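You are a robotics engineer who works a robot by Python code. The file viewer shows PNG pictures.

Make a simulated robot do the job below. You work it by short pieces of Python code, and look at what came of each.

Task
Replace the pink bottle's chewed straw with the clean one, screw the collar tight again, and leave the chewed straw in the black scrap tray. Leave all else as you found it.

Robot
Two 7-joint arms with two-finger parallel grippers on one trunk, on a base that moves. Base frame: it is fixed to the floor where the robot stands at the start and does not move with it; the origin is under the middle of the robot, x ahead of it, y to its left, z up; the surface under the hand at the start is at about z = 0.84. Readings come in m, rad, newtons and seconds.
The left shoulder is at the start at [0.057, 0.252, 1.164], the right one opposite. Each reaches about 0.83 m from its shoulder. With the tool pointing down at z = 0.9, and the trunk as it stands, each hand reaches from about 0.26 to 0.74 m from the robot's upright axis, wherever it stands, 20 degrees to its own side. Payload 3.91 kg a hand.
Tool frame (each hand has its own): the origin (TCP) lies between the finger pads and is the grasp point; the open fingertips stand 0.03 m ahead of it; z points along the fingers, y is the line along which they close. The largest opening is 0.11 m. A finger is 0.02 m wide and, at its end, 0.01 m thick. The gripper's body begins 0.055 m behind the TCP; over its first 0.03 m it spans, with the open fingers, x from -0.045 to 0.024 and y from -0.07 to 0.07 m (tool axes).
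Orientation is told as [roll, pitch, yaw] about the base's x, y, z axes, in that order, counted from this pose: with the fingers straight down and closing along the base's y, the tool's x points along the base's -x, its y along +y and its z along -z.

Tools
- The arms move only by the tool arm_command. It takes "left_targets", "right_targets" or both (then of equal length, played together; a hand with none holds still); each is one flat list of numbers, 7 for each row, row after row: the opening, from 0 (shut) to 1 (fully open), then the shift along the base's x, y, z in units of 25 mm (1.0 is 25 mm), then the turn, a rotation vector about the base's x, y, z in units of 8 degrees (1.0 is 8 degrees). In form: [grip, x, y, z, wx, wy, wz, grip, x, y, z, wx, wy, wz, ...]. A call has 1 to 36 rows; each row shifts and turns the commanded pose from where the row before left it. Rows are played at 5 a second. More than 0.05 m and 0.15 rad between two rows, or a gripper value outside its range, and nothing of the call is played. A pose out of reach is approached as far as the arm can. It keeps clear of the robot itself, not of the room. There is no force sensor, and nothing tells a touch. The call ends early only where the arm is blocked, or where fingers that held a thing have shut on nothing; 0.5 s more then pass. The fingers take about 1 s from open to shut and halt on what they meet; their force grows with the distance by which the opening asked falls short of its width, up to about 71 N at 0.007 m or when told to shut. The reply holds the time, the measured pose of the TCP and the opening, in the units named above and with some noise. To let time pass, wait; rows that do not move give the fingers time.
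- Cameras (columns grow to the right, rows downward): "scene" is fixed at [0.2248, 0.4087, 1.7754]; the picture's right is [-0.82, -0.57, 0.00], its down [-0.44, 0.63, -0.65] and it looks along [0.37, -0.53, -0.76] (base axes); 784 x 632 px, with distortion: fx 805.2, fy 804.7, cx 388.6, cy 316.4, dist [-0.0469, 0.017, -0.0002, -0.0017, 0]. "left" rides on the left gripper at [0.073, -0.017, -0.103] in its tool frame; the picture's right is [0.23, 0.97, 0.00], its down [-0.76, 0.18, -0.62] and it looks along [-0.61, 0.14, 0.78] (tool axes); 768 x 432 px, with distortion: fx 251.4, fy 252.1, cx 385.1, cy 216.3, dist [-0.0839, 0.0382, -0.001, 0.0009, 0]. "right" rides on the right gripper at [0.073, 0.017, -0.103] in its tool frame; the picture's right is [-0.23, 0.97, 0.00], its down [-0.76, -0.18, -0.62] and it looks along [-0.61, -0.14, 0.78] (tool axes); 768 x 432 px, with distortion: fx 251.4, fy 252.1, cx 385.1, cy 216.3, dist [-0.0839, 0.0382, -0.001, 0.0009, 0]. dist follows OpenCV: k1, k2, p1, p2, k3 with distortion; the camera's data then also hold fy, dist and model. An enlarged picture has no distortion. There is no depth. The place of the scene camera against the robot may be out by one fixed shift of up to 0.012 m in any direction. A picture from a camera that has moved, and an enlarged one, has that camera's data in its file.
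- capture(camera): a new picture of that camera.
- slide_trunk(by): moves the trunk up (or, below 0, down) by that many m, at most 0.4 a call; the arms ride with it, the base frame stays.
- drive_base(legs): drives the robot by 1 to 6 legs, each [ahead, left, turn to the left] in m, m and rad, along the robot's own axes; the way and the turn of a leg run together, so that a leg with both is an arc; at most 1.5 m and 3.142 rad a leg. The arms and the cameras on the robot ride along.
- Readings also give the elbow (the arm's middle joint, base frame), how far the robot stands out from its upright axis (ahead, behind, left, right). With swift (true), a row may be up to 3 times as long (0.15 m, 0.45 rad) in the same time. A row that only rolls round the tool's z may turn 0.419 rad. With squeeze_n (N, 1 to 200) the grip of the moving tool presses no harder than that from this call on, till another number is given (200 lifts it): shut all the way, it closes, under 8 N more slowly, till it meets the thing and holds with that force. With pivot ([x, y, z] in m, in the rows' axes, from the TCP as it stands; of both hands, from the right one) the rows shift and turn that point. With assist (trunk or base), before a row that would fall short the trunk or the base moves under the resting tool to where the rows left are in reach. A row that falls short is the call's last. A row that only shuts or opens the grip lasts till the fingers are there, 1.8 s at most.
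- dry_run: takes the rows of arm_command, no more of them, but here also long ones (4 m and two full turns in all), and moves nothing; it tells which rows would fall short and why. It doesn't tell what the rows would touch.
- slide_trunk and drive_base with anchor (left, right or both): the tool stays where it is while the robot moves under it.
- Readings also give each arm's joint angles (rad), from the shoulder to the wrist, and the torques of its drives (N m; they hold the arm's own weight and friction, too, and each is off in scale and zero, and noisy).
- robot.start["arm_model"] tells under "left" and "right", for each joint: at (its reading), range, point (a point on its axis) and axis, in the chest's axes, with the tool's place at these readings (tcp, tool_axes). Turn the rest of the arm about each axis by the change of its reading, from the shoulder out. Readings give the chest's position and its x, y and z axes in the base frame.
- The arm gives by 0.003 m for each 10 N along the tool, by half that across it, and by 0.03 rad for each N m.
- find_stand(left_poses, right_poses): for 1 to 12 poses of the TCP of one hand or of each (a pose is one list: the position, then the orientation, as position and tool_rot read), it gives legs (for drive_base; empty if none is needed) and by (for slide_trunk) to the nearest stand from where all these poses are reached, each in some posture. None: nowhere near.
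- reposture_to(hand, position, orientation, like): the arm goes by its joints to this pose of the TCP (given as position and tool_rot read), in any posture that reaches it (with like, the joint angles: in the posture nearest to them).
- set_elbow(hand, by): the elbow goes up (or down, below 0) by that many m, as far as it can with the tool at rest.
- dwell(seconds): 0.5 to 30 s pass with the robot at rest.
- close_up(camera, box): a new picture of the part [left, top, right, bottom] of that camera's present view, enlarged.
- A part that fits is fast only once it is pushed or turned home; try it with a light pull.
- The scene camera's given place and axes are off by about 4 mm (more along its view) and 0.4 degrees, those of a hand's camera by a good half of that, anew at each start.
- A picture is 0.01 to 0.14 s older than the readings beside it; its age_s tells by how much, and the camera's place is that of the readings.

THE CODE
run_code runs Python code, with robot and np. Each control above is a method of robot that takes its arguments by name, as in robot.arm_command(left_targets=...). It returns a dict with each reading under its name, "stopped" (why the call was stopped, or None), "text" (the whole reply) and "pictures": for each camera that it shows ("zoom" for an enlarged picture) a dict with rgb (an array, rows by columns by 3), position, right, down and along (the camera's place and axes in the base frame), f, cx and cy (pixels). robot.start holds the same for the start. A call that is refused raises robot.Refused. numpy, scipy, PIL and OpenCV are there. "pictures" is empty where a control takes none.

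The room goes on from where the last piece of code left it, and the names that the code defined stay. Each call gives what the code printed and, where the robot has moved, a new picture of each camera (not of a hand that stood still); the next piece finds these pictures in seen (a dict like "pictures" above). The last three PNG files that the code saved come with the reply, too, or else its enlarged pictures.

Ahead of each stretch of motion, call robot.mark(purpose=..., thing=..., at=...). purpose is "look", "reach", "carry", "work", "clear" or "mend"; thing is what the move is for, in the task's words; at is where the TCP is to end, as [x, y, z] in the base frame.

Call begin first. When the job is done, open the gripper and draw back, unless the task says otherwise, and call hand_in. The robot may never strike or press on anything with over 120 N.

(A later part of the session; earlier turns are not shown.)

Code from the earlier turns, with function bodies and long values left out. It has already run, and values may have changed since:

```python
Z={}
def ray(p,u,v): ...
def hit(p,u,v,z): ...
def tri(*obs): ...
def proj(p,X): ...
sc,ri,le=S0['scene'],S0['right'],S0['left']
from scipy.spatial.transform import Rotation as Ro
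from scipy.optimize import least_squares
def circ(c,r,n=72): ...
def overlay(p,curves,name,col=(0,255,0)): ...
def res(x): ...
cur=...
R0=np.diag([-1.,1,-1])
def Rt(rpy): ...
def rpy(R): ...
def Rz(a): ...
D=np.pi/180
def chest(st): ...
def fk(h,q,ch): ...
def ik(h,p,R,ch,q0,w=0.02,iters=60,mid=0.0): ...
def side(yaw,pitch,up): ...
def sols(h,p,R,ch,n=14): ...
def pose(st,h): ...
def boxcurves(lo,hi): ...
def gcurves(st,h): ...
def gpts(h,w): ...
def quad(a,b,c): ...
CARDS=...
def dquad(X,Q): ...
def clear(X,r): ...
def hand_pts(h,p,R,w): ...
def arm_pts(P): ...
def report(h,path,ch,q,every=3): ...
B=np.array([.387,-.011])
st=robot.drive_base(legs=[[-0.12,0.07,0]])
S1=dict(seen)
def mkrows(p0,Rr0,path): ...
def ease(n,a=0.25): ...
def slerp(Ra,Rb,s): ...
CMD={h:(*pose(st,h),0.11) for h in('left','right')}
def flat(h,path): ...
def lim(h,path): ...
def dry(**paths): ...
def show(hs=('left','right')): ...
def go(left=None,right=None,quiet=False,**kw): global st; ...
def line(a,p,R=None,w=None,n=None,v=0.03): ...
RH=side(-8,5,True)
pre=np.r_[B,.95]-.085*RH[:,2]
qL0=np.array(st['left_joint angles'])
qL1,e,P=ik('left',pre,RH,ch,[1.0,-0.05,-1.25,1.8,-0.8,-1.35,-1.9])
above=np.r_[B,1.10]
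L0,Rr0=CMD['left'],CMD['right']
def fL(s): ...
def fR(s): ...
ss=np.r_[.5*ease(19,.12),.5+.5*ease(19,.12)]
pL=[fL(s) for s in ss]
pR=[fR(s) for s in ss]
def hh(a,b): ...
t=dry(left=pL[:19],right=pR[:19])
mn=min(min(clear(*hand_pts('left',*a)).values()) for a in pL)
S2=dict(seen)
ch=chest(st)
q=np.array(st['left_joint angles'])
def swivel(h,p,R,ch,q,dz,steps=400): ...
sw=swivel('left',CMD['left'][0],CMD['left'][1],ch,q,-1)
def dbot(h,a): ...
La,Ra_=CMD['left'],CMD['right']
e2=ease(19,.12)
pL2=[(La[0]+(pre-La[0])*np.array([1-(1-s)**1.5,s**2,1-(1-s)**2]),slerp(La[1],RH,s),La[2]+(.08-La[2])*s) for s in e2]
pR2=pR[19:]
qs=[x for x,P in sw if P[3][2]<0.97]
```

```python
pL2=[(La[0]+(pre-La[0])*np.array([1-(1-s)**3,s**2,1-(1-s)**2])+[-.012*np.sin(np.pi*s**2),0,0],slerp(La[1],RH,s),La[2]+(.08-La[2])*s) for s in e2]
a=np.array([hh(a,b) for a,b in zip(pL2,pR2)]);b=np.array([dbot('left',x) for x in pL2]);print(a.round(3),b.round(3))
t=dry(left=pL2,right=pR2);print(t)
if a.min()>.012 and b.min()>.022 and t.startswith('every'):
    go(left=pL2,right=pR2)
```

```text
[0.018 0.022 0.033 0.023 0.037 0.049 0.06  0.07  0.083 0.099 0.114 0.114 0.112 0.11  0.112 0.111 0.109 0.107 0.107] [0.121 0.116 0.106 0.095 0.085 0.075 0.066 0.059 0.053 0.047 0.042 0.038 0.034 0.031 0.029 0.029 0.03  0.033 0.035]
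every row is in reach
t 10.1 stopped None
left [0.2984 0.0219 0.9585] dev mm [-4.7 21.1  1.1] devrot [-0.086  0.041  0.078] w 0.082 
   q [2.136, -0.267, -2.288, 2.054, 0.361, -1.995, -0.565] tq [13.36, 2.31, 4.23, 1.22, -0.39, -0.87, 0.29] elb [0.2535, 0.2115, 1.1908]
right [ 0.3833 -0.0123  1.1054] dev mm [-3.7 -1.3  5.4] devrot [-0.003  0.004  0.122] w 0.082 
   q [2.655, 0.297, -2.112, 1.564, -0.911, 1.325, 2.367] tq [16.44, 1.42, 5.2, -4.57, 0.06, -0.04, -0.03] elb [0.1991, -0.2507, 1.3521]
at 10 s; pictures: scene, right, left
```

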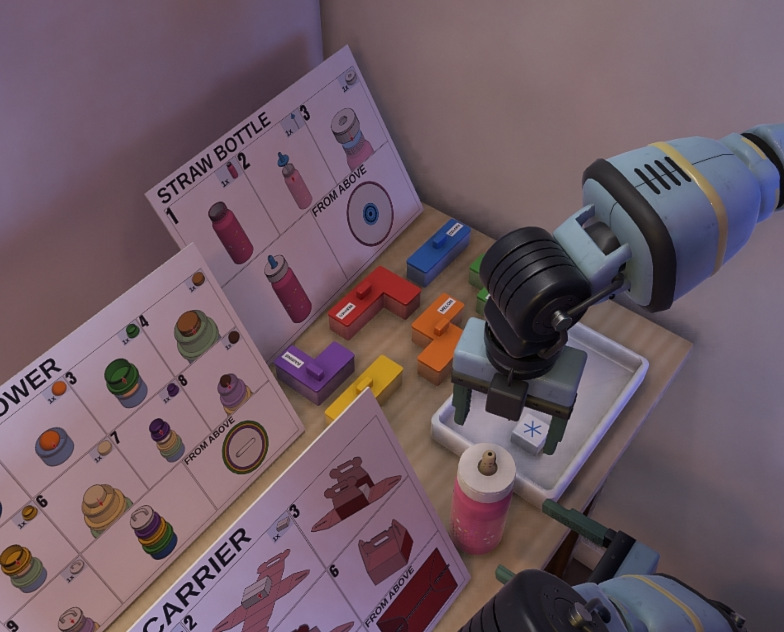

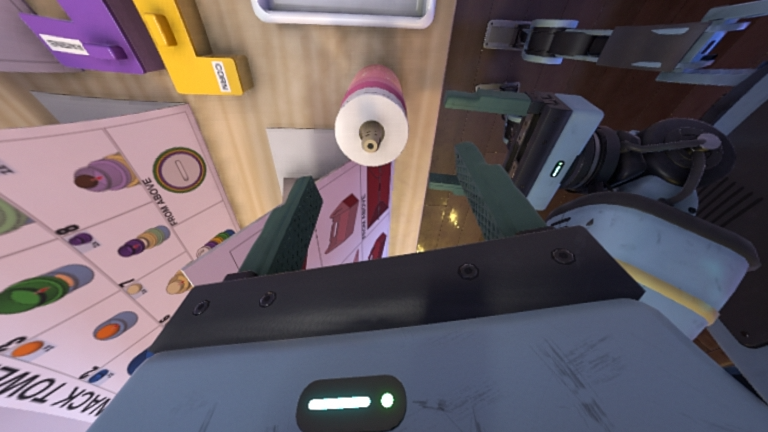

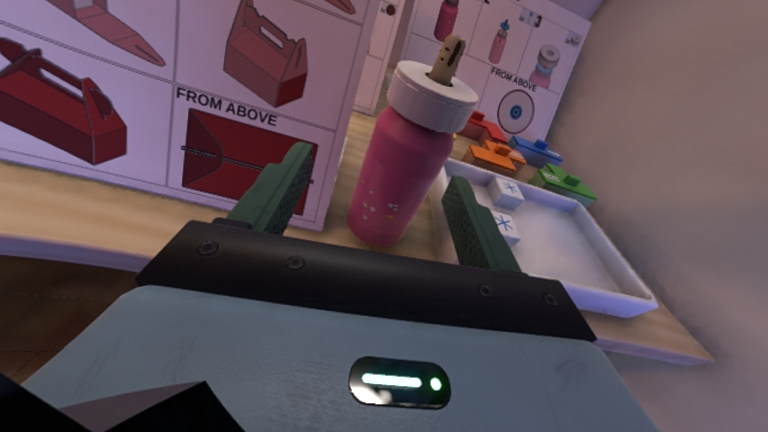

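```python
print(st['text']);S3=dict(seen);ch=chest(st)
q=np.array(st['left_joint angles'])
p,R,_,_=fk('left',q,ch)
sw=swivel('left',p,R,ch,q,-1,120)
for qq,P in sw[::8]: print(qq.round(2),P[3].round(3),{k:round(float(v),3) for k,v in clear(*arm_pts(P)).items() if k in('lunch','table')})
Z['r4']=robot.close_up(camera='right',box=[280,60,480,175])['pictures']['zoom']
overlay(Z['r4'],cur,'a.png')
Z['l4']=robot.close_up(camera='left',box=[320,25,530,145])['pictures']['zoom']
overlay(Z['l4'],cur,'b.png')
```

```text
t: 10.1
left_position: [0.2984, 0.0219, 0.9585]
left_tool_rot: [0.646, 1.421, -2.561]
left_gripper_width: 0.082
left_joint angles: [2.136, -0.267, -2.288, 2.054, 0.361, -1.995, -0.565]
left_joint torques: [13.36, 2.31, 4.23, 1.22, -0.39, -0.87, 0.29]
left_elbow: [0.2535, 0.2115, 1.1908]
left hand out of reach, approached as far as the arm can: row 17 (row 17: the arm would meet the robot's body; short by 0.008 m and 0.052 rad)
right_position: [0.3833, -0.0123, 1.1054]
right_tool_rot: [0.004, 0.002, 1.78]
right_gripper_width: 0.082
right_joint angles: [2.655, 0.297, -2.112, 1.564, -0.911, 1.325, 2.367]
right_joint torques: [16.44, 1.42, 5.2, -4.57, 0.06, -0.04, -0.03]
right_elbow: [0.1991, -0.2507, 1.3521]
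left joints allow a turn about the tool's z of: [0.0, -3.665]
right joints allow a turn about the tool's z of: [0.873, -5.585]
trunk travel left (down, up): [-0.425, 0.089]
robot x, y, heading: [-0.1247, 0.07, -0.007]
stands out: [0.564, 0.28, 0.32, 0.4]
chest position: [-0.0827, 0.0687, 1.173]
chest axes: [[0.9136, 0.0, -0.4066], [0.0, 1.0, -0.0001], [0.4066, 0.0001, 0.9136]]
[ 2.12 -0.26 -2.28  2.05  0.34 -2.   -0.58] [0.251 0.214 1.188] {'lunch': 0.203, 'table': 0.177}
[ 2.11 -0.25 -2.27  2.05  0.33 -2.01 -0.6 ] [0.253 0.218 1.184] {'lunch': 0.2, 'table': 0.176}
[ 2.11 -0.25 -2.27  2.05  0.33 -2.01 -0.6 ] [0.253 0.218 1.184] {'lunch': 0.2, 'table': 0.176}
[ 2.11 -0.25 -2.27  2.05  0.33 -2.01 -0.6 ] [0.253 0.218 1.184] {'lunch': 0.2, 'table': 0.176}
[ 2.11 -0.25 -2.27  2.05  0.33 -2.01 -0.6 ] [0.253 0.218 1.184] {'lunch': 0.2, 'table': 0.176}
[ 2.11 -0.25 -2.27  2.05  0.33 -2.01 -0.6 ] [0.253 0.218 1.184] {'lunch': 0.2, 'table': 0.176}
[ 2.11 -0.25 -2.27  2.05  0.33 -2.01 -0.6 ] [0.253 0.218 1.184] {'lunch': 0.2, 'table': 0.176}
[ 2.11 -0.25 -2.27  2.05  0.33 -2.01 -0.6 ] [0.253 0.218 1.184] {'lunch': 0.2, 'table': 0.176}
[ 2.11 -0.25 -2.27  2.05  0.33 -2.01 -0.6 ] [0.253 0.218 1.184] {'lunch': 0.2, 'table': 0.176}
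[ 2.11 -0.25 -2.27  2.05  0.33 -2.01 -0.6 ] [0.253 0.218 1.184] {'lunch': 0.2, 'table': 0.176}
[ 2.11 -0.25 -2.27  2.05  0.33 -2.01 -0.6 ] [0.253 0.218 1.184] {'lunch': 0.2, 'table': 0.176}
[ 2.11 -0.25 -2.27  2.05  0.33 -2.01 -0.6 ] [0.253 0.218 1.184] {'lunch': 0.2, 'table': 0.176}
[ 2.11 -0.25 -2.27  2.05  0.33 -2.01 -0.6 ] [0.253 0.218 1.184] {'lunch': 0.2, 'table': 0.176}
[ 2.11 -0.25 -2.27  2.05  0.33 -2.01 -0.6 ] [0.253 0.218 1.184] {'lunch': 0.2, 'table': 0.176}
[ 2.11 -0.25 -2.27  2.05  0.33 -2.01 -0.6 ] [0.253 0.218 1.184] {'lunch': 0.2, 'table': 0.176}
at 10 s; pictures: a.png, b.png
```

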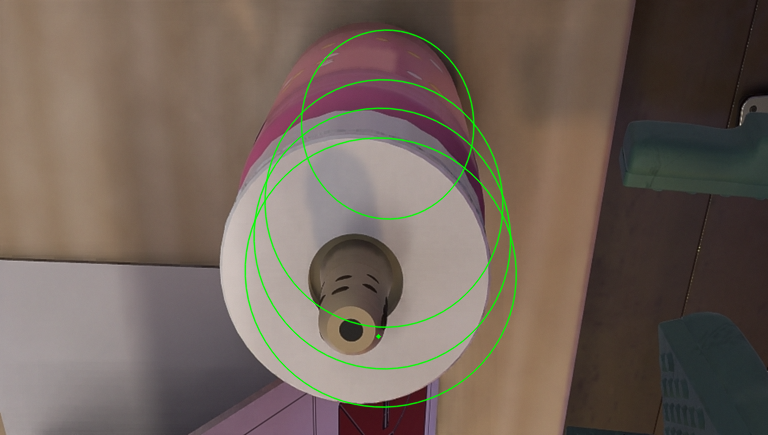

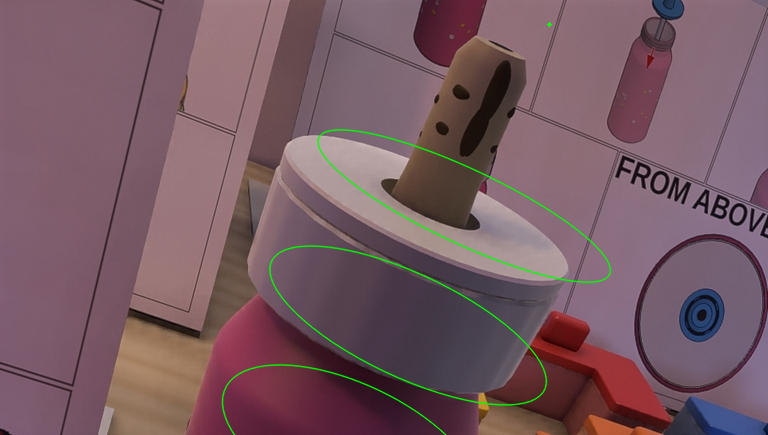

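```python
def cu(c,b): return robot.close_up(camera=c,box=[int(x) for x in b])['pictures']['zoom']
Z['r5']=cu('right',[270,110,510,245]);overlay(Z['r5'],gcurves(st,'right')[6:-1]+gcurves(st,'left')[6:-1],'a.png')
Z['l5']=cu('left',[270,120,540,272]);overlay(Z['l5'],gcurves(st,'left')[6:-1],'b.png')
Z['s5']=cu('scene',[400,350,700,592]);overlay(Z['s5'],gcurves(st,'right')[6:-1]+gcurves(st,'left')[6:-1],'c.png')
for back in (.085,.11,.13):
  pp=np.r_[.391,-.006,.95]-back*RH[:,2]
  qq,e,P=ik('left',pp,RH,ch,qL1);print(qq,P[3])
  for s in np.linspace(0,1,7):
    p,R,P,_=fk('left',q+(qq-q)*s,ch);a=clear(*hand_pts('left',p,R,.082))
    print(round(s,2),p,P[3],'lunch %.3f table %.3f bottle %.3f hh %.3f'%(a['lunch'],a['table'],dbot('left',(p,R,.082)),hh((p,R,.082),CMD['right'])))
```

```text
[ 0.9106  0.0952 -1.3434  2.019  -0.8768 -1.4644 -1.9997] [0.0993 0.3233 0.8736]
0.0 [0.2985 0.0208 0.9579] [0.2501 0.2111 1.1914] lunch 0.075 table 0.088 bottle 0.028 hh 0.102
0.17 [ 0.2625 -0.032   0.9403] [0.2546 0.2275 1.1305] lunch 0.096 table 0.068 bottle 0.054 hh 0.135
0.33 [ 0.2412 -0.0692  0.9462] [0.2466 0.2449 1.0693] lunch 0.132 table 0.071 bottle 0.070 hh 0.139
0.5 [ 0.2407 -0.085   0.9622] [0.2262 0.2632 1.0105] lunch 0.149 table 0.085 bottle 0.074 hh 0.132
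0.67 [ 0.2581 -0.0767  0.9744] [0.194  0.2823 0.9566] lunch 0.136 table 0.099 bottle 0.055 hh 0.111
0.83 [ 0.2841 -0.045   0.9737] [0.1511 0.3024 0.9102] lunch 0.098 table 0.094 bottle 0.027 hh 0.098
1.0 [0.3071 0.0058 0.9574] [0.0993 0.3233 0.8736] lunch 0.066 table 0.081 bottle 0.029 hh 0.106
[ 0.8789  0.1    -1.3812  2.0761 -0.9203 -1.5108 -2.0216] [0.089  0.3246 0.8681]
0.0 [0.2985 0.0208 0.9579] [0.2501 0.2111 1.1914] lunch 0.075 table 0.088 bottle 0.028 hh 0.102
0.17 [ 0.2592 -0.03    0.9385] [0.2545 0.2279 1.1286] lunch 0.097 table 0.067 bottle 0.057 hh 0.139
0.33 [ 0.234  -0.0657  0.9432] [0.2456 0.2456 1.0657] lunch 0.134 table 0.070 bottle 0.076 hh 0.146
0.5 [ 0.2291 -0.0806  0.9587] [0.2236 0.2641 1.0053] lunch 0.152 table 0.084 bottle 0.083 hh 0.139
0.67 [ 0.2419 -0.0719  0.9717] [0.1892 0.2835 0.9505] lunch 0.143 table 0.097 bottle 0.068 hh 0.118
0.83 [ 0.2635 -0.0406  0.9728] [0.1436 0.3037 0.904 ] lunch 0.112 table 0.103 bottle 0.048 hh 0.103
1.0 [0.2825 0.0093 0.9596] [0.089  0.3246 0.8681] lunch 0.088 table 0.098 bottle 0.051 hh 0.108
[ 0.8539  0.102  -1.4147  2.1179 -0.9586 -1.547  -2.0391] [0.0806 0.3251 0.8639]
0.0 [0.2985 0.0208 0.9579] [0.2501 0.2111 1.1914] lunch 0.075 table 0.088 bottle 0.028 hh 0.102
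0.17 [ 0.2568 -0.0286  0.9371] [0.2544 0.2281 1.1272] lunch 0.097 table 0.066 bottle 0.059 hh 0.141
0.33 [ 0.2284 -0.0631  0.9407] [0.2448 0.2459 1.0628] lunch 0.135 table 0.070 bottle 0.081 hh 0.152
0.5 [ 0.2199 -0.0772  0.956 ] [0.2214 0.2645 1.0013] lunch 0.155 table 0.085 bottle 0.091 hh 0.145
0.67 [ 0.229  -0.0683  0.9695] [0.1852 0.284  0.9458] lunch 0.149 table 0.097 bottle 0.080 hh 0.126
0.83 [ 0.247  -0.0371  0.9721] [0.1375 0.3042 0.8992] lunch 0.123 table 0.103 bottle 0.064 hh 0.110
1.0 [0.2628 0.012  0.9613] [0.0806 0.3251 0.8639] lunch 0.106 table 0.102 bottle 0.069 hh 0.113
at 10 s; pictures: a.png, b.png, c.png
```

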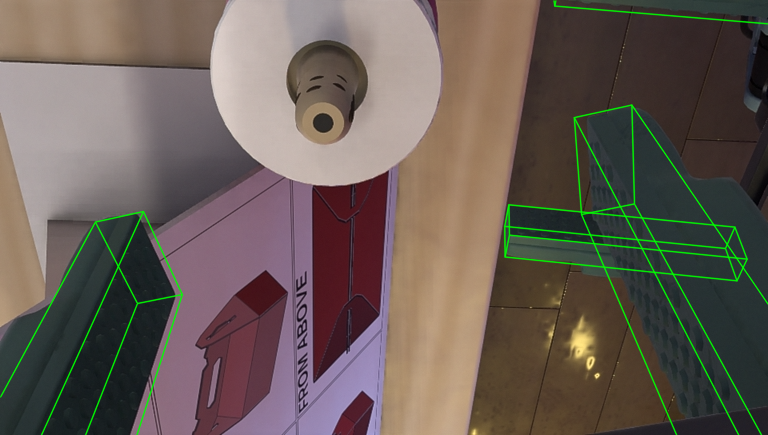

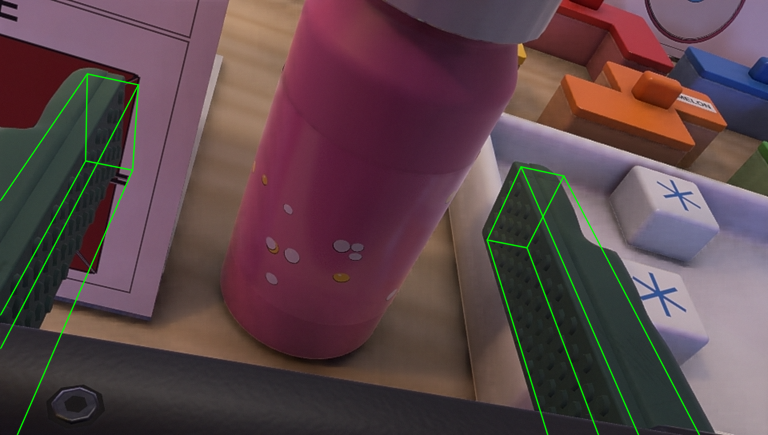

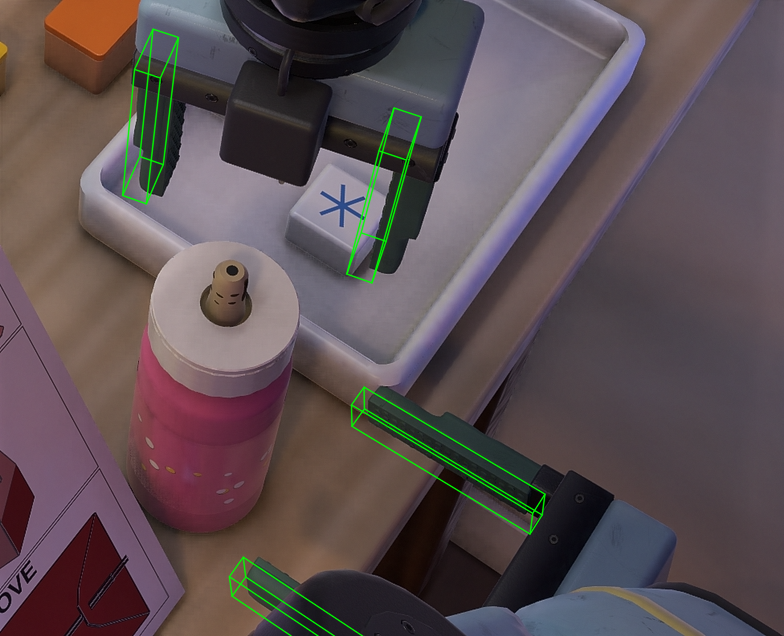

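```python
OBS=[('tip','scene',Z['sb'],389,143,1.5),('tip','right',Z['r2'],379,297,2),('tip','right',Z['r3'],362,391,2),('tip','left',Z['l3'],95,42,3),('tip','right',Z['r4'],351,330,2),('tip','left',Z['l4'],501,46,2),
('top','scene',Z['sb'],379.5,200,2),('top','right',Z['r4'],355.5,279,2),('top','left',Z['l4'],431,204,2),('top','right',Z['r3'],351.5,335,2),
('i1','scene',Z['s5'],342.5,205.5,1),('i1','right',Z['r2'],65,235,2),('i1','left',Z['l5'],660,294,2),('i1','left',Z['l3'],39,188,3),('i1','right',S2['right'],497.5,70,.8),('i1','right',S1['right'],360,209,.8),
('i2','scene',sc,496,376,.7),('i2','right',Z['r2'],27,356,2),('i2','left',Z['l5'],679,194,2),('i2','right',S2['right'],568,38,.8),('i2','right',S1['right'],351,239,.8),
('cbr','scene',Z['s5'],186,595,1.5),('cbr','right',Z['r2'],385,90,3),('cbr','right',Z['r3'],418,33,3),('cbr','left',Z['l3'],673,24,3),('cbr','left',Z['l5'],151,318,2),
('foot','right',Z['r2'],363,352,2),('foot','right',S3['right'],266.5,128,.8),
('ctr','scene',S1['scene'],369,389,.8),('ctr','left',le,144,54,.8),('ctr','left',S1['left'],111.5,185,.8),
('cbl','right',S1['right'],657,141,1),('cbl','left',S1['left'],498,91,1),('cbl','left',le,584,12,1)]
def ftip(st,h,s,x=0,z=.03,dy=0):
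    p,R=pose(st,h);return p+R@np.array([x,s*(st[h+'_gripper_width']/2+dy),z])
FIX=[('scene',Z['s5'],ftip(st,'right',1,.008,.03,.005),383,272,3),('scene',Z['s5'],ftip(st,'right',-1,.008,.03,.005),151,193,3),
('right',Z['r5'],ftip(st,'right',-1,-.008),180,289,4),('right',Z['r5'],ftip(st,'right',-1,.008),146,216,4),('right',Z['r5'],ftip(st,'right',1,.008),585,118,4),('right',Z['r5'],ftip(st,'right',1,-.008),591,197,4),
('left',Z['l5'],ftip(st,'left',-1,-.008),122,155,4),('left',Z['l5'],ftip(st,'left',-1,.008),126,80,4),('left',Z['l5'],ftip(st,'left',1,.008),512,166,4),('left',Z['l5'],ftip(st,'left',1,-.008),483,233,4)]
CI={'scene':0,'left':1,'right':2}
def cor(p,c,cal=None):
    d=(CAL if cal is None else cal)[CI[c]];M=np.stack([p['right'],p['down'],p['along']],1)
    M2=M@Ro.from_rotvec(d[3:]).as_matrix();o=dict(p);o.update(position=p['position']+M@d[:3],right=M2[:,0],down=M2[:,1],along=M2[:,2]);return o
def ba():
    global CAL,PT
    names=sorted({o[0] for o in OBS});X0=[tri(*[(o[2],o[3],o[4]) for o in OBS if o[0]==n])[0] for n in names]
    sig=np.array([[.008]*3+[.4*D]*3,[.002]*3+[.25*D]*3,[.002]*3+[.25*D]*3])
    def f(x):
        cal=x[:18].reshape(3,6);X=x[18:].reshape(-1,3);r=[(cal/sig).ravel()]
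        for n,c,p,u,v,s in OBS:
            Xi=X[names.index(n)];s2=s if c=='scene' else np.sqrt(s*s+(p['f']*.002)**2+(p['f']*.0006/np.linalg.norm(Xi-p['position']))**2)
            r.append((proj(cor(p,c,cal),Xi)[0]-[u,v])/s2)
        for c,p,Xi,u,v,s in FIX: r.append((proj(cor(p,c,cal),Xi)[0]-[u,v])/s)
        return np.concatenate(r)
    s=least_squares(f,np.r_[np.zeros(18),np.ravel(X0)],loss='soft_l1',x_scale=.001)
    CAL=s.x[:18].reshape(3,6);PT=dict(zip(names,s.x[18:].reshape(-1,3)))
    print(CAL);print(PT);print(s.fun[18:].round(1))
ba()
```

```text
[[-0.0059 -0.0012  0.0039 -0.0021  0.0015  0.0063]
 [ 0.0014  0.0021 -0.0003  0.0043  0.0014  0.0021]
 [-0.0019  0.0002  0.002  -0.0033  0.0078  0.0017]]
{'cbl': array([0.3863, 0.4629, 0.8527]), 'cbr': array([0.3646, 0.0474, 0.8477]), 'ctr': array([0.5162, 0.0354, 1.1015]), 'foot': array([0.5543, 0.035 , 0.8461]), 'i1': array([ 0.3968, -0.1546,  0.8837]), 'i2': array([ 0.4774, -0.2013,  0.8837]), 'tip': array([ 0.3929, -0.0097,  1.0275]), 'top': array([ 0.3927, -0.0097,  1.0001])}
[ -0.4   1.1  -0.8   0.8   0.7  -0.6  -1.1   0.9   0.4  -0.8   0.5  -0.3  -0.3  -0.2   0.4   0.1   0.2   0.1   0.2  -0.2   0.    0.2  -0.1   0.3
   0.1  -0.5   2.5 -64.1   1.9   0.5  -0.1   1.6   0.6   0.4   0.2   0.1  -0.3   0.2   0.5  -0.2  -0.1   0.9  -0.   -0.9  -0.5  -0.7   0.4  -0.2
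  -0.1   0.1  -1.3   0.3  -0.6  -0.1  -0.1   0.4  -0.5   0.1  -2.   -0.1   2.1  -0.1   0.1  -0.1   0.1   0.3  -0.2  -0.2   1.5 -11.3   4.1 -10.2
  -0.4  -1.7   0.3  -0.4  -0.8   0.6  -1.1   0.6   0.9   0.2   0.9   1.8  -0.8   0.4  -0.1  -1.6]
at 10 s; pictures: none, as the robot has not moved
```

```python
OBS[13]=('i2',)+OBS[13][1:]
FIX[0]=('scene',Z['s5'],ftip(st,'right',1,-.008,.03,.005),383,272,3);FIX[1]=('scene',Z['s5'],ftip(st,'right',-1,-.008,.03,.005),151,193,3)
ba()
B=(PT['tip'][:2]+PT['top'][:2])/2;print(B)
ZH=.946
pre=np.r_[B,ZH]-.10*RH[:,2]
qq,e,P=ik('left',pre,RH,ch,qL1)
robot.mark(purpose='reach',thing='pink bottle',at=pre.tolist())
st=robot.reposture_to(hand='left',position=pre.tolist(),orientation=rpy(RH).tolist(),like=qq.tolist())
CMD['left']=(pre,RH,.082);CMD['right']=pR2[16];show()
```

```text
[[-0.0091 -0.0001  0.0085 -0.0022  0.0048  0.0058]
 [ 0.0015  0.0019  0.0002  0.003   0.0003  0.0011]
 [-0.002   0.0002  0.0022 -0.003   0.0078  0.0012]]
{'cbl': array([0.387 , 0.4632, 0.8513]), 'cbr': array([0.365 , 0.0471, 0.847 ]), 'ctr': array([0.5161, 0.0365, 1.102 ]), 'foot': array([0.5549, 0.0353, 0.8449]), 'i1': array([ 0.3969, -0.1545,  0.8826]), 'i2': array([ 0.4776, -0.2012,  0.8827]), 'tip': array([ 0.3933, -0.0095,  1.027 ]), 'top': array([ 0.3931, -0.0094,  0.9995])}
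[ 0.2  0.6 -0.6  1.   1.  -0.6 -0.2  0.9 -0.  -0.7  0.2 -0.4  0.  -0.3  0.1  0.1 -0.   0.2  0.4 -0.2  0.2  0.4  0.1  0.1 -0.2  0.  -0.1 -0.4  1.8
  0.3  0.   1.3  0.2  0.1  0.3 -0.  -0.3  0.5  0.5 -0.4 -0.   0.7 -0.1 -0.8 -0.6 -0.4  0.3  0.   0.2 -0.2 -1.   0.2 -0.5 -0.1 -0.   0.4 -0.8 -0.2
 -1.1 -0.4  2.9 -0.2 -0.3  0.1  0.3  0.2  0.  -0.2 -1.1 -0.5  0.3 -0.1 -0.3 -1.7  0.4 -0.4 -0.6  0.6 -0.9  0.6  0.8  0.1  0.9  1.6 -0.5  0.3  0.1
 -1.6]
[ 0.3932 -0.0095]
t 12.5 stopped None
left [0.2942 0.0043 0.9541] dev mm [-0.4 -0.1 -0.6] devrot [-0.001 -0.002 -0.005] w 0.082 
   q [1.349, 0.099, -1.733, 2.033, -0.606, -1.819, -1.649] tq [11.87, -2.49, 5.76, 5.24, -0.69, 0.03, 0.26] elb [0.2004, 0.3248, 0.9607]
right [ 0.3832 -0.0124  1.1052] dev mm [ 1.1 -0.5 -0.9] devrot [-0.002  0.003  0.005] w 0.082 
   q [2.656, 0.297, -2.11, 1.566, -0.911, 1.326, 2.363] tq [16.36, 1.03, 5.04, -4.56, -0.03, 0.02, -0.03] elb [0.1991, -0.2507, 1.3521]
at 12 s; pictures: scene, left
```

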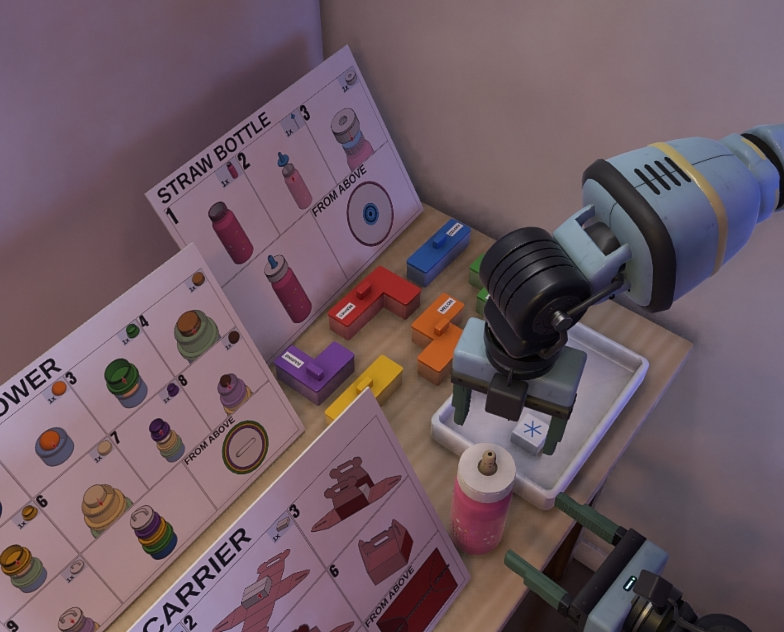

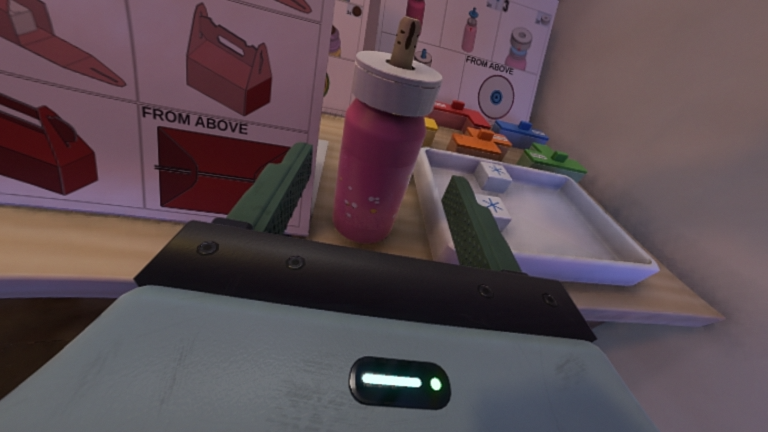

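```python
TZ=.843
CARDS['lunch']=quad(PT['cbr'],PT['cbl']+[.002,0,-.004],PT['ctr'])
def bot(B,dz=0): return [circ([*B,.9995+dz],.030),circ([*B,.9775+dz],.0315),circ([*B,.845],.031),circ([*B,.94],.0325),np.array([[*B,1.027]])]
z=cor(cu('left',[200,0,640,248]),'left');Z['l6']=z
hold=np.r_[B,ZH]-.016*RH[:,2]
def fcur(p,R,w): return [p+c@R.T for c in boxcurves([-.009,w/2,-.0],[.009,w/2+.01,.03])+boxcurves([-.009,-w/2-.01,-.0],[.009,-w/2,.03])]
overlay(z,bot(B)+fcur(hold,RH,.078)+[np.array([PT['cbr'],PT['ctr']])],'a.png')
for w in(.082,.078): print(w,[round(float(clear(*hand_pts('left',hold-d*RH[:,2],RH,w))['lunch']),4) for d in(0,.005,.01,.02,.03)])
Z['sb0']=cor(cu('scene',[420,430,560,560]),'scene');overlay(Z['sb0'],bot(B),'b.png')
pa=line(CMD['left'],hold,w=.078,v=.016);report('left',pa,chest(st),st['left_joint angles']);print(dry(left=pa))
```

```text
0.082 [0.0054, 0.0086, 0.0126, 0.0212, 0.0301]
0.078 [0.0072, 0.0098, 0.0134, 0.0217, 0.0304]
0 [0.298 0.004 0.954] [ 1.35  0.1  -1.73  2.02 -0.6  -1.81 -1.65] e0.000 elb [0.2  0.33 0.96] lunch 0.075 | arm table 0.087
3 [ 0.336 -0.001  0.951] [ 1.38  0.11 -1.69  1.93 -0.55 -1.7  -1.61] e0.000 elb [0.21 0.33 0.97] lunch 0.041 | arm table 0.089
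6 [ 0.374 -0.007  0.948] [ 1.41  0.11 -1.65  1.82 -0.51 -1.6  -1.58] e0.000 elb [0.21 0.33 0.98] lunch 0.009 | arm table 0.091
7 [ 0.377 -0.007  0.947] [ 1.41  0.11 -1.65  1.81 -0.51 -1.59 -1.58] e0.000 elb [0.21 0.33 0.98] lunch 0.007 | arm table 0.091
every row is in reach
at 12 s; pictures: scene, a.png, b.png
```

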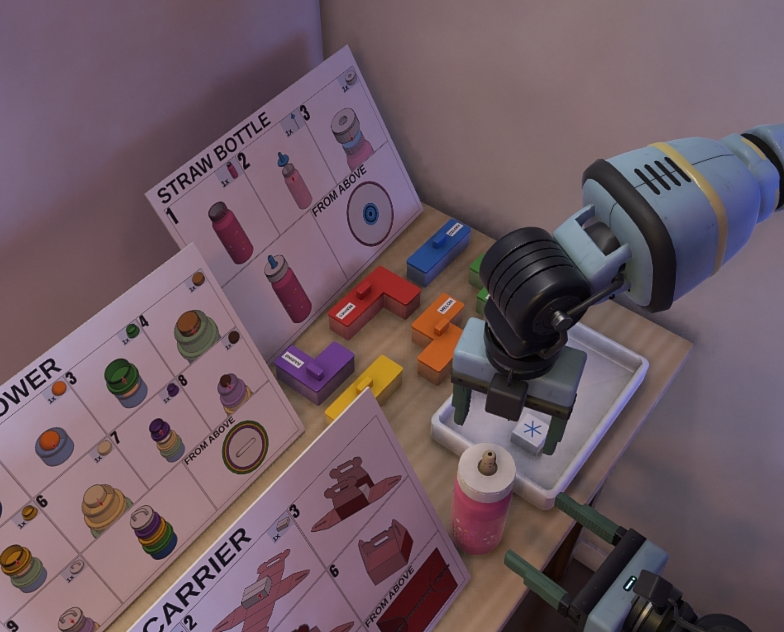

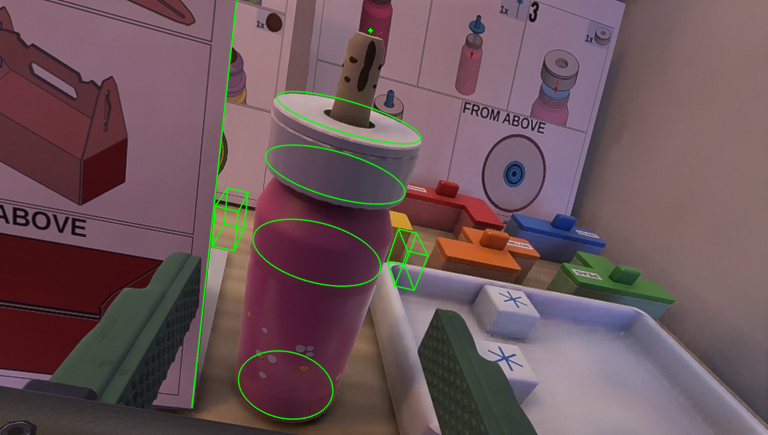

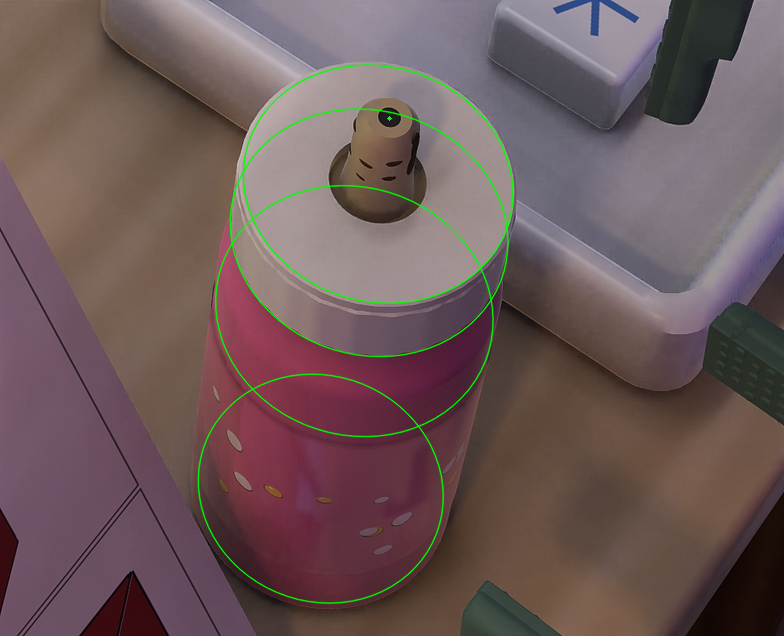

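```python
ZH=.945;hold=np.r_[B,ZH]-.016*RH[:,2]
YAW0=1.35
ZC=1.012
pa=line(CMD['left'],hold,w=.078,n=9);pb=line(CMD['right'],np.r_[B,ZC],Rz(YAW0)@R0,n=9)
pb=[(np.r_[CMD['right'][0][:2]+(B-CMD['right'][0][:2])*min(1,(i+1)/4),p[2]],R,w) for i,(p,R,w) in enumerate(pb)]
print(min(hh(a,b) for a,b in zip(pa,pb)),[round(float(clear(*hand_pts('right',pb[-1][0],Rz(a)@R0,.082))['lunch']),3) for a in np.arange(0,6.3,.4)],[round(float(hh(pa[-1],(pb[-1][0],Rz(a)@R0,.082))),3) for a in np.arange(0,6.3,.4)])
robot.mark(purpose='reach',thing='pink bottle and its collar',at=hold.tolist())
go(left=pa,right=pb)
if not st['stopped'] and np.linalg.norm(pose(st,'left')[0]-hold)<.003:
    go(left=[(hold,RH,0)],squeeze_n=55)
```

```text
0.019799545035773063 [0.036, 0.051, 0.056, 0.036, 0.029, 0.022, 0.021, 0.023, 0.039, 0.033, 0.038, 0.053, 0.035, 0.021, 0.021, 0.025] [0.027, 0.024, 0.024, 0.018, 0.018, 0.024, 0.024, 0.027, 0.027, 0.024, 0.024, 0.018, 0.018, 0.024, 0.024, 0.027]
t 14.7 stopped None
left [ 0.3777 -0.0076  0.9457] dev mm [ 0.2 -0.4 -0.7] devrot [-0.002 -0.    -0.003] w 0.0791 
   q [1.353, 0.106, -1.599, 1.806, -0.552, -1.555, -1.625] tq [14.78, -3.56, 5.91, 5.07, -0.66, -0.03, 0.16] elb [0.2026, 0.3272, 0.9637]
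right [ 0.3936 -0.0098  1.0108] dev mm [ 0.4 -0.3 -1.2] devrot [-0.001  0.004  0.001] w 0.082 
   q [2.553, 0.23, -2.257, 1.588, -0.955, 1.107, 2.8] tq [17.34, 1.54, 4.81, -3.68, -0.04, -0.02, -0.02] elb [0.2214, -0.2374, 1.3213]
t 15.6 stopped None
left [ 0.3774 -0.0067  0.9469] dev mm [-0.1  0.5  0.5] devrot [-0.002  0.002 -0.002] w 0.0649 
   q [1.353, 0.106, -1.599, 1.808, -0.552, -1.559, -1.627] tq [14.47, -2.78, 5.8, 5.53, -0.79, -0.12, 0.25] elb [0.2026, 0.3272, 0.9637]
right [ 0.3936 -0.0098  1.0109] dev mm [ 0.4 -0.3 -1.1] devrot [-0.001  0.004  0.003] w 0.082 
   q [2.553, 0.232, -2.257, 1.588, -0.956, 1.108, 2.798] tq [17.55, 2.17, 4.88, -4.04, 0.01, 0.05, -0.04] elb [0.2214, -0.2374, 1.3213]
at 16 s; pictures: scene, right, left
```

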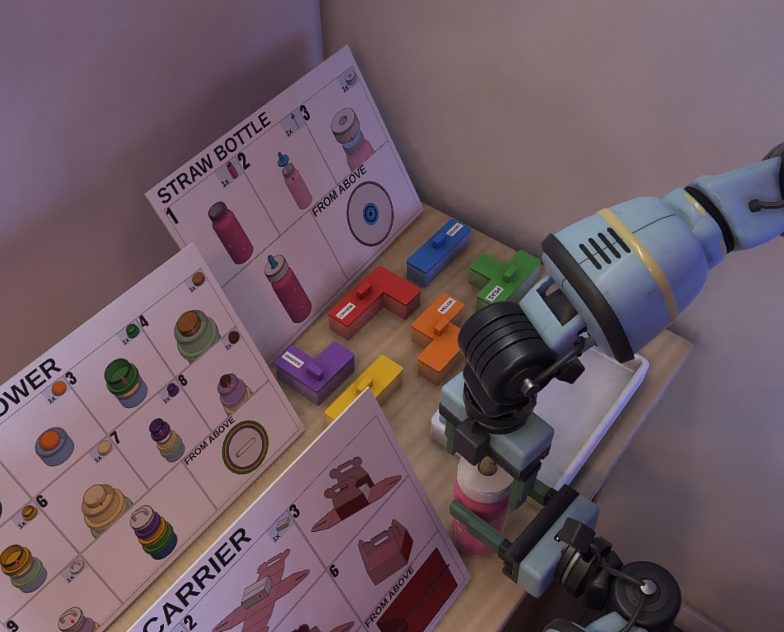

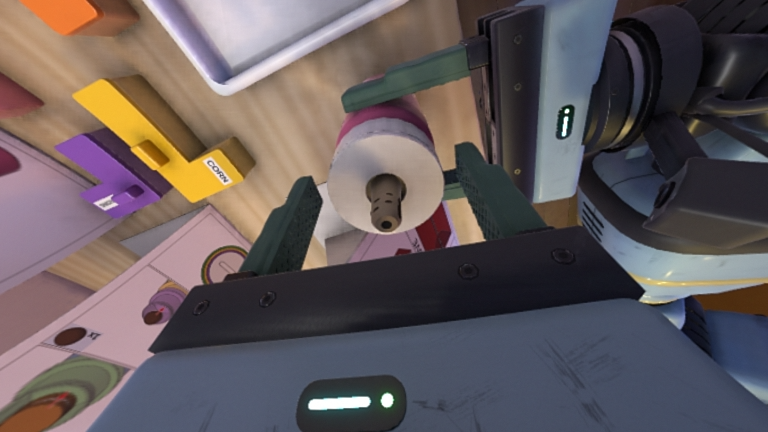

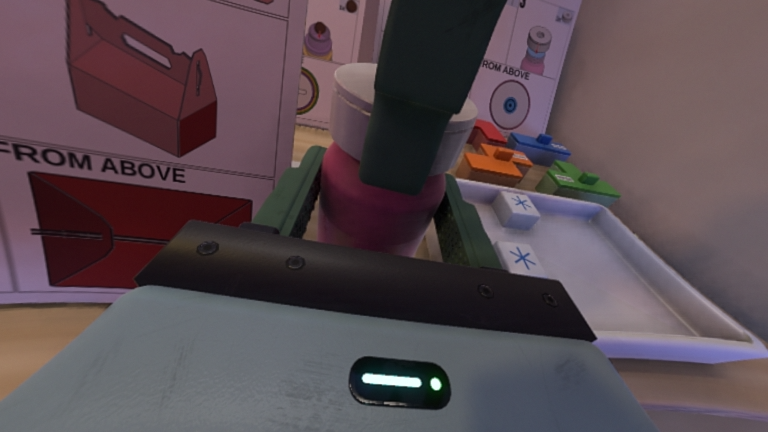

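```python
pr,Rr=pose(st,'right')
Z['r7']=cor(cu('right',[270,110,510,245]),'right');overlay(Z['r7'],bot(B)+fcur(pr,Rr,.082),'a.png')
Z['l7']=cor(cu('left',[260,40,560,209]),'left');overlay(Z['l7'],bot(B)+fcur(pr,Rr,.082),'b.png')
Z['s7']=cor(cu('scene',[420,430,560,560]),'scene');overlay(Z['s7'],bot(B)+fcur(pr,Rr,.082),'c.png')
```

```text
at 16 s; pictures: a.png, b.png, c.png
```

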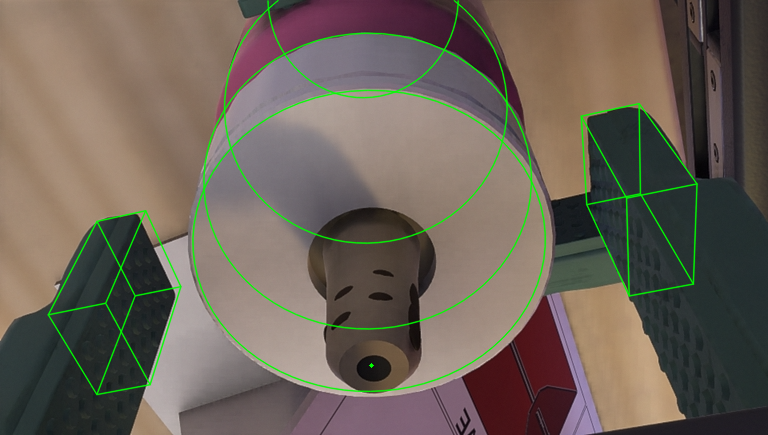

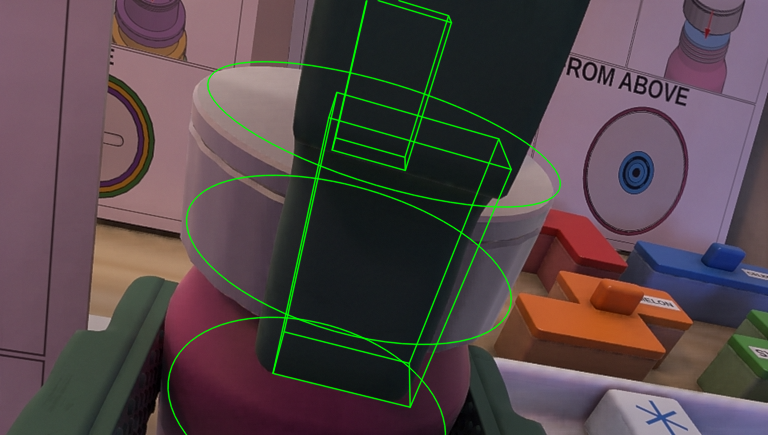

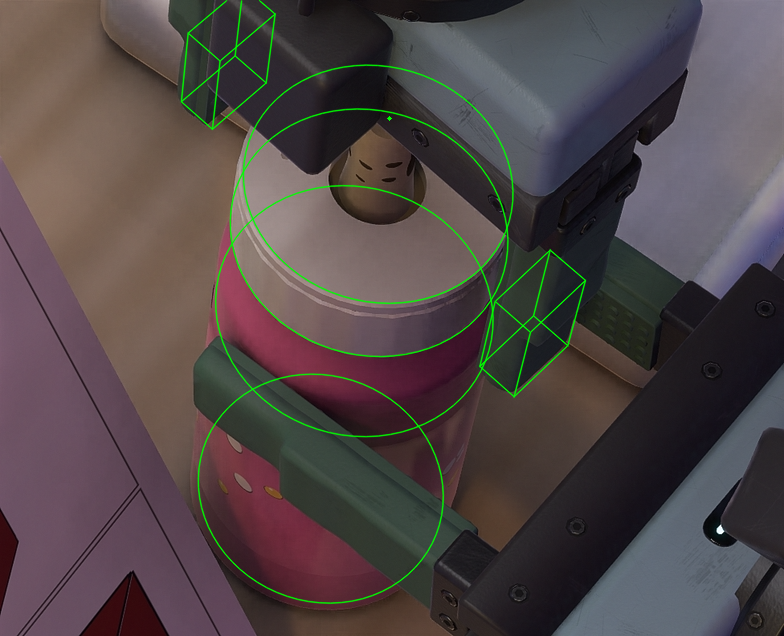

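```python
robot.mark(purpose='work',thing='collar (unscrew)',at=[*B,ZC+.003])
go(right=[(CMD['right'][0],CMD['right'][1],0)],squeeze_n=50)
ANG=0.0
def turn(da,pitch=.003,dz=0,vmax=.3,dxy=(0,0),n=None,**kw):
    global ANG
    p,R,w=CMD['right'];n=n or max(2,int(np.ceil(abs(da)/vmax/.8)))
    path=[(p+np.array([dxy[0],dxy[1],pitch*da/(2*np.pi)+dz])*s,Rz(da*s)@R,w) for s in ease(n,.2)]
    ANG+=da;print('angle',round(ANG,3));return go(right=path,**kw)
turn(1.6,vmax=.25)
```

```text
t 17.1 stopped None
left [ 0.3779 -0.0063  0.9471] dev mm [0.4 0.9 0.7] devrot [-0.005  0.003 -0.001] w 0.0649 
   q [1.351, 0.108, -1.597, 1.808, -0.552, -1.555, -1.623] tq [13.88, -3.77, 5.4, 5.68, -0.72, 0.18, 0.11] elb [0.2026, 0.3272, 0.9637]
right [ 0.3927 -0.0091  1.0097] dev mm [-0.5  0.4 -2.3] devrot [-0.002  0.009  0.002] w 0.0609 
   q [2.552, 0.229, -2.255, 1.585, -0.955, 1.112, 2.798] tq [17.7, 2.22, 4.97, -4.75, -0.46, -0.35, 0.0] elb [0.223, -0.2338, 1.3256]
angle 1.6
t 19.2 stopped None
left [ 0.3777 -0.0068  0.9471] dev mm [0.2 0.4 0.7] devrot [0.001 0.    0.003] w 0.0649 
   q [1.354, 0.106, -1.599, 1.808, -0.552, -1.559, -1.63] tq [14.1, -4.09, 5.51, 5.07, -0.86, -0.15, 0.26] elb [0.2016, 0.3277, 0.9667]
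right [ 0.3937 -0.0101  1.0112] dev mm [ 0.5 -0.6 -1.6] devrot [-0.005 -0.001  0.001] w 0.0609 
   q [2.414, 0.321, -2.037, 1.593, -1.162, 1.267, 1.304] tq [18.6, 2.21, 5.84, -3.58, -0.53, -0.28, -0.04] elb [0.2361, -0.26, 1.2852]
at 19 s; pictures: scene, right
```

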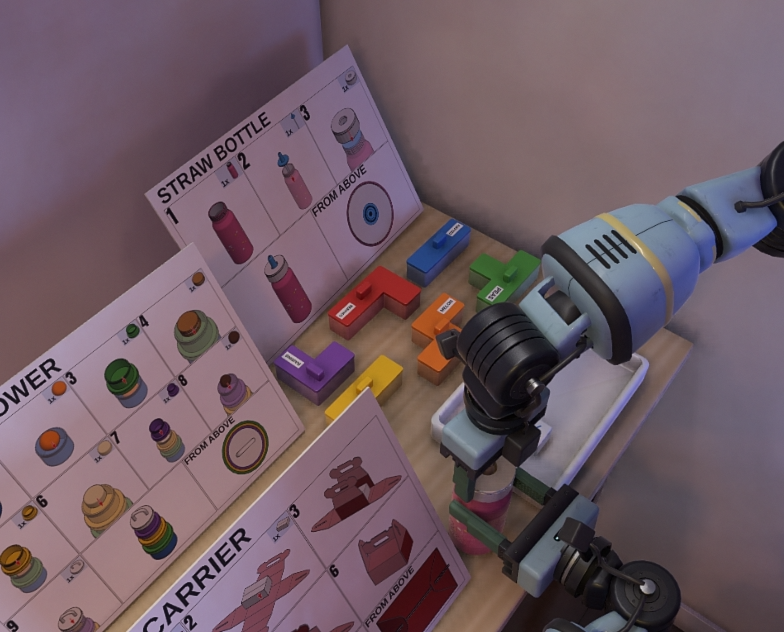

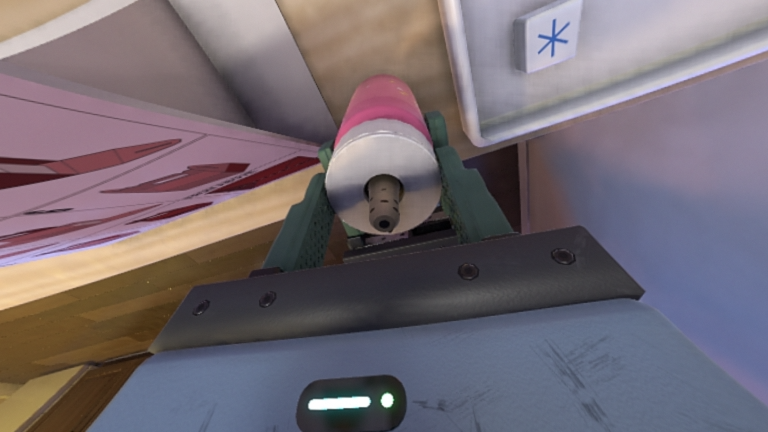

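```python
LB=[260,20,560,189]
zl=cor(cu('left',LB),'left');overlay(zl,bot(B),'a.png')
turn(4.0,pitch=.004,vmax=.33)
print([l for l in st['text'].split('\n') if 'allow' in l or 'reach' in l])
zl=cor(cu('left',LB),'left');overlay(zl,bot(B),'b.png')
zs=cor(cu('scene',[420,430,560,560]),'scene');overlay(zs,bot(B),'c.png')
```

```text
angle 5.6
t 22.6 stopped None
left [ 0.3779 -0.0066  0.9471] dev mm [0.4 0.6 0.7] devrot [-0.004  0.002  0.003] w 0.0649 
   q [1.353, 0.106, -1.597, 1.808, -0.55, -1.559, -1.627] tq [13.66, -3.41, 4.9, 5.49, -0.81, -0.2, 0.17] elb [0.2027, 0.3266, 0.9626]
right [ 0.393  -0.0098  1.0141] dev mm [-0.2 -0.3 -1.2] devrot [0.003 0.005 0.001] w 0.0609 
   q [2.189, 0.391, -1.719, 1.588, -1.382, 1.497, -2.632] tq [18.08, 2.5, 6.65, -2.03, -0.81, 0.3, -0.12] elb [0.2508, -0.2821, 1.2236]
["right joints allow a turn about the tool's z of: [5.934, -0.349]"]
at 23 s; pictures: scene, right, left, a.png, b.png, c.png
```

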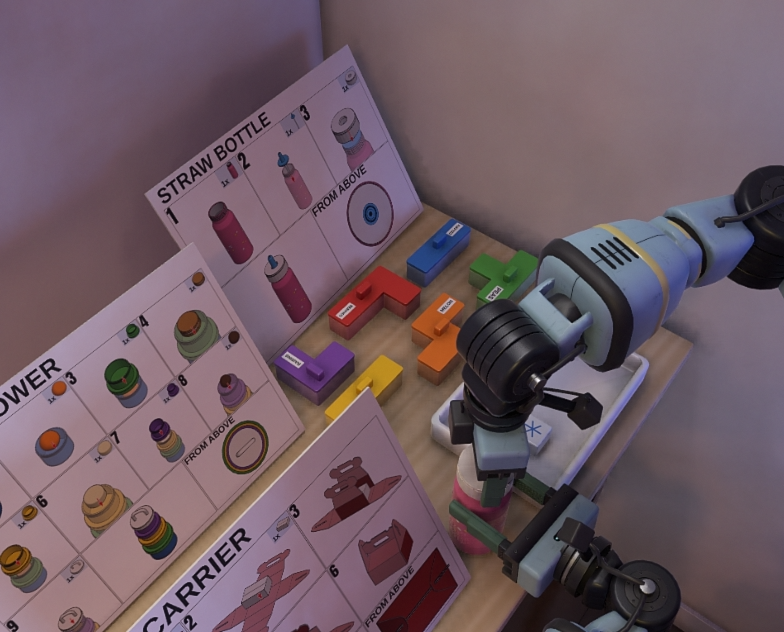

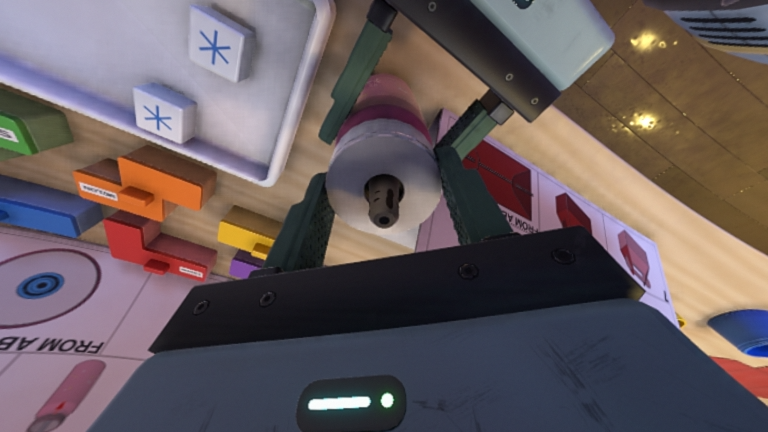

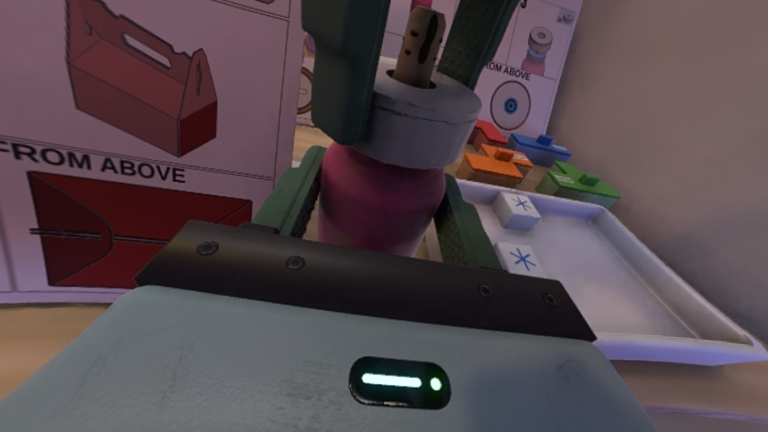

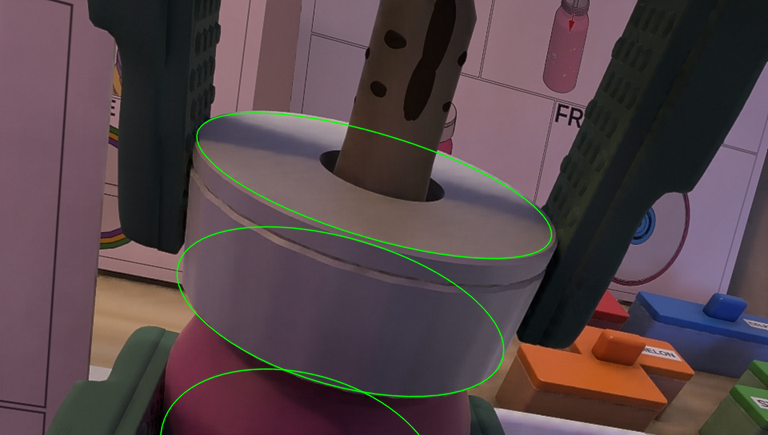

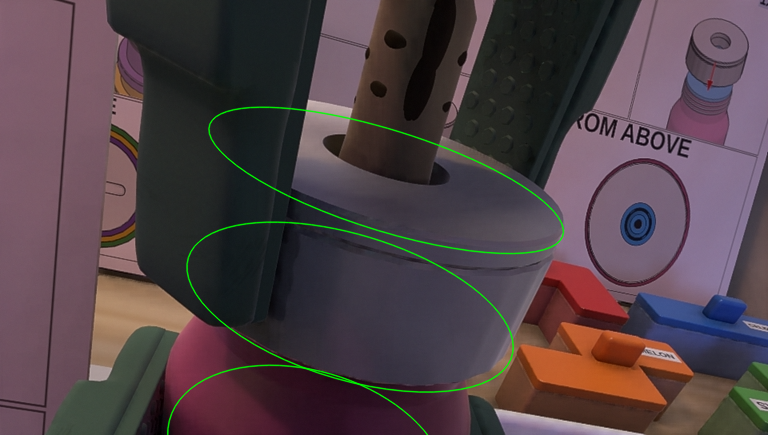

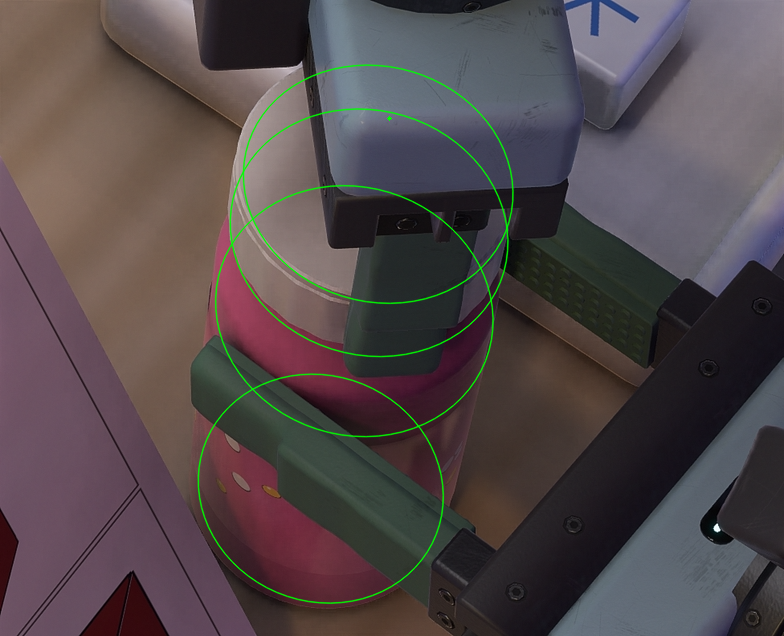

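```python
turn(0.25,pitch=.004,dz=.004,n=3)
zl=cor(cu('left',LB),'left');overlay(zl,bot(B),'b.png')
zs=cor(cu('scene',[420,430,560,560]),'scene');overlay(zs,bot(B),'c.png')
```

```text
angle 5.85
t 23.7 stopped None
left [ 0.3782 -0.0073  0.9474] dev mm [ 0.7 -0.1  1. ] devrot [-0.005 -0.001 -0.001] w 0.0649 
   q [1.354, 0.106, -1.595, 1.81, -0.552, -1.559, -1.627] tq [11.76, -2.98, 4.38, 5.07, -0.25, -0.1, 0.18] elb [0.2039, 0.3293, 0.9634]
right [ 0.3934 -0.0086  1.0159] dev mm [ 0.2  0.9 -3.6] devrot [-0.002  0.004 -0.001] w 0.0609 
   q [2.178, 0.393, -1.698, 1.588, -1.396, 1.515, -2.878] tq [20.9, 1.62, 7.95, -2.87, -0.73, 0.15, -0.15] elb [0.2499, -0.2823, 1.218]
at 24 s; pictures: scene, right, b.png, c.png
```

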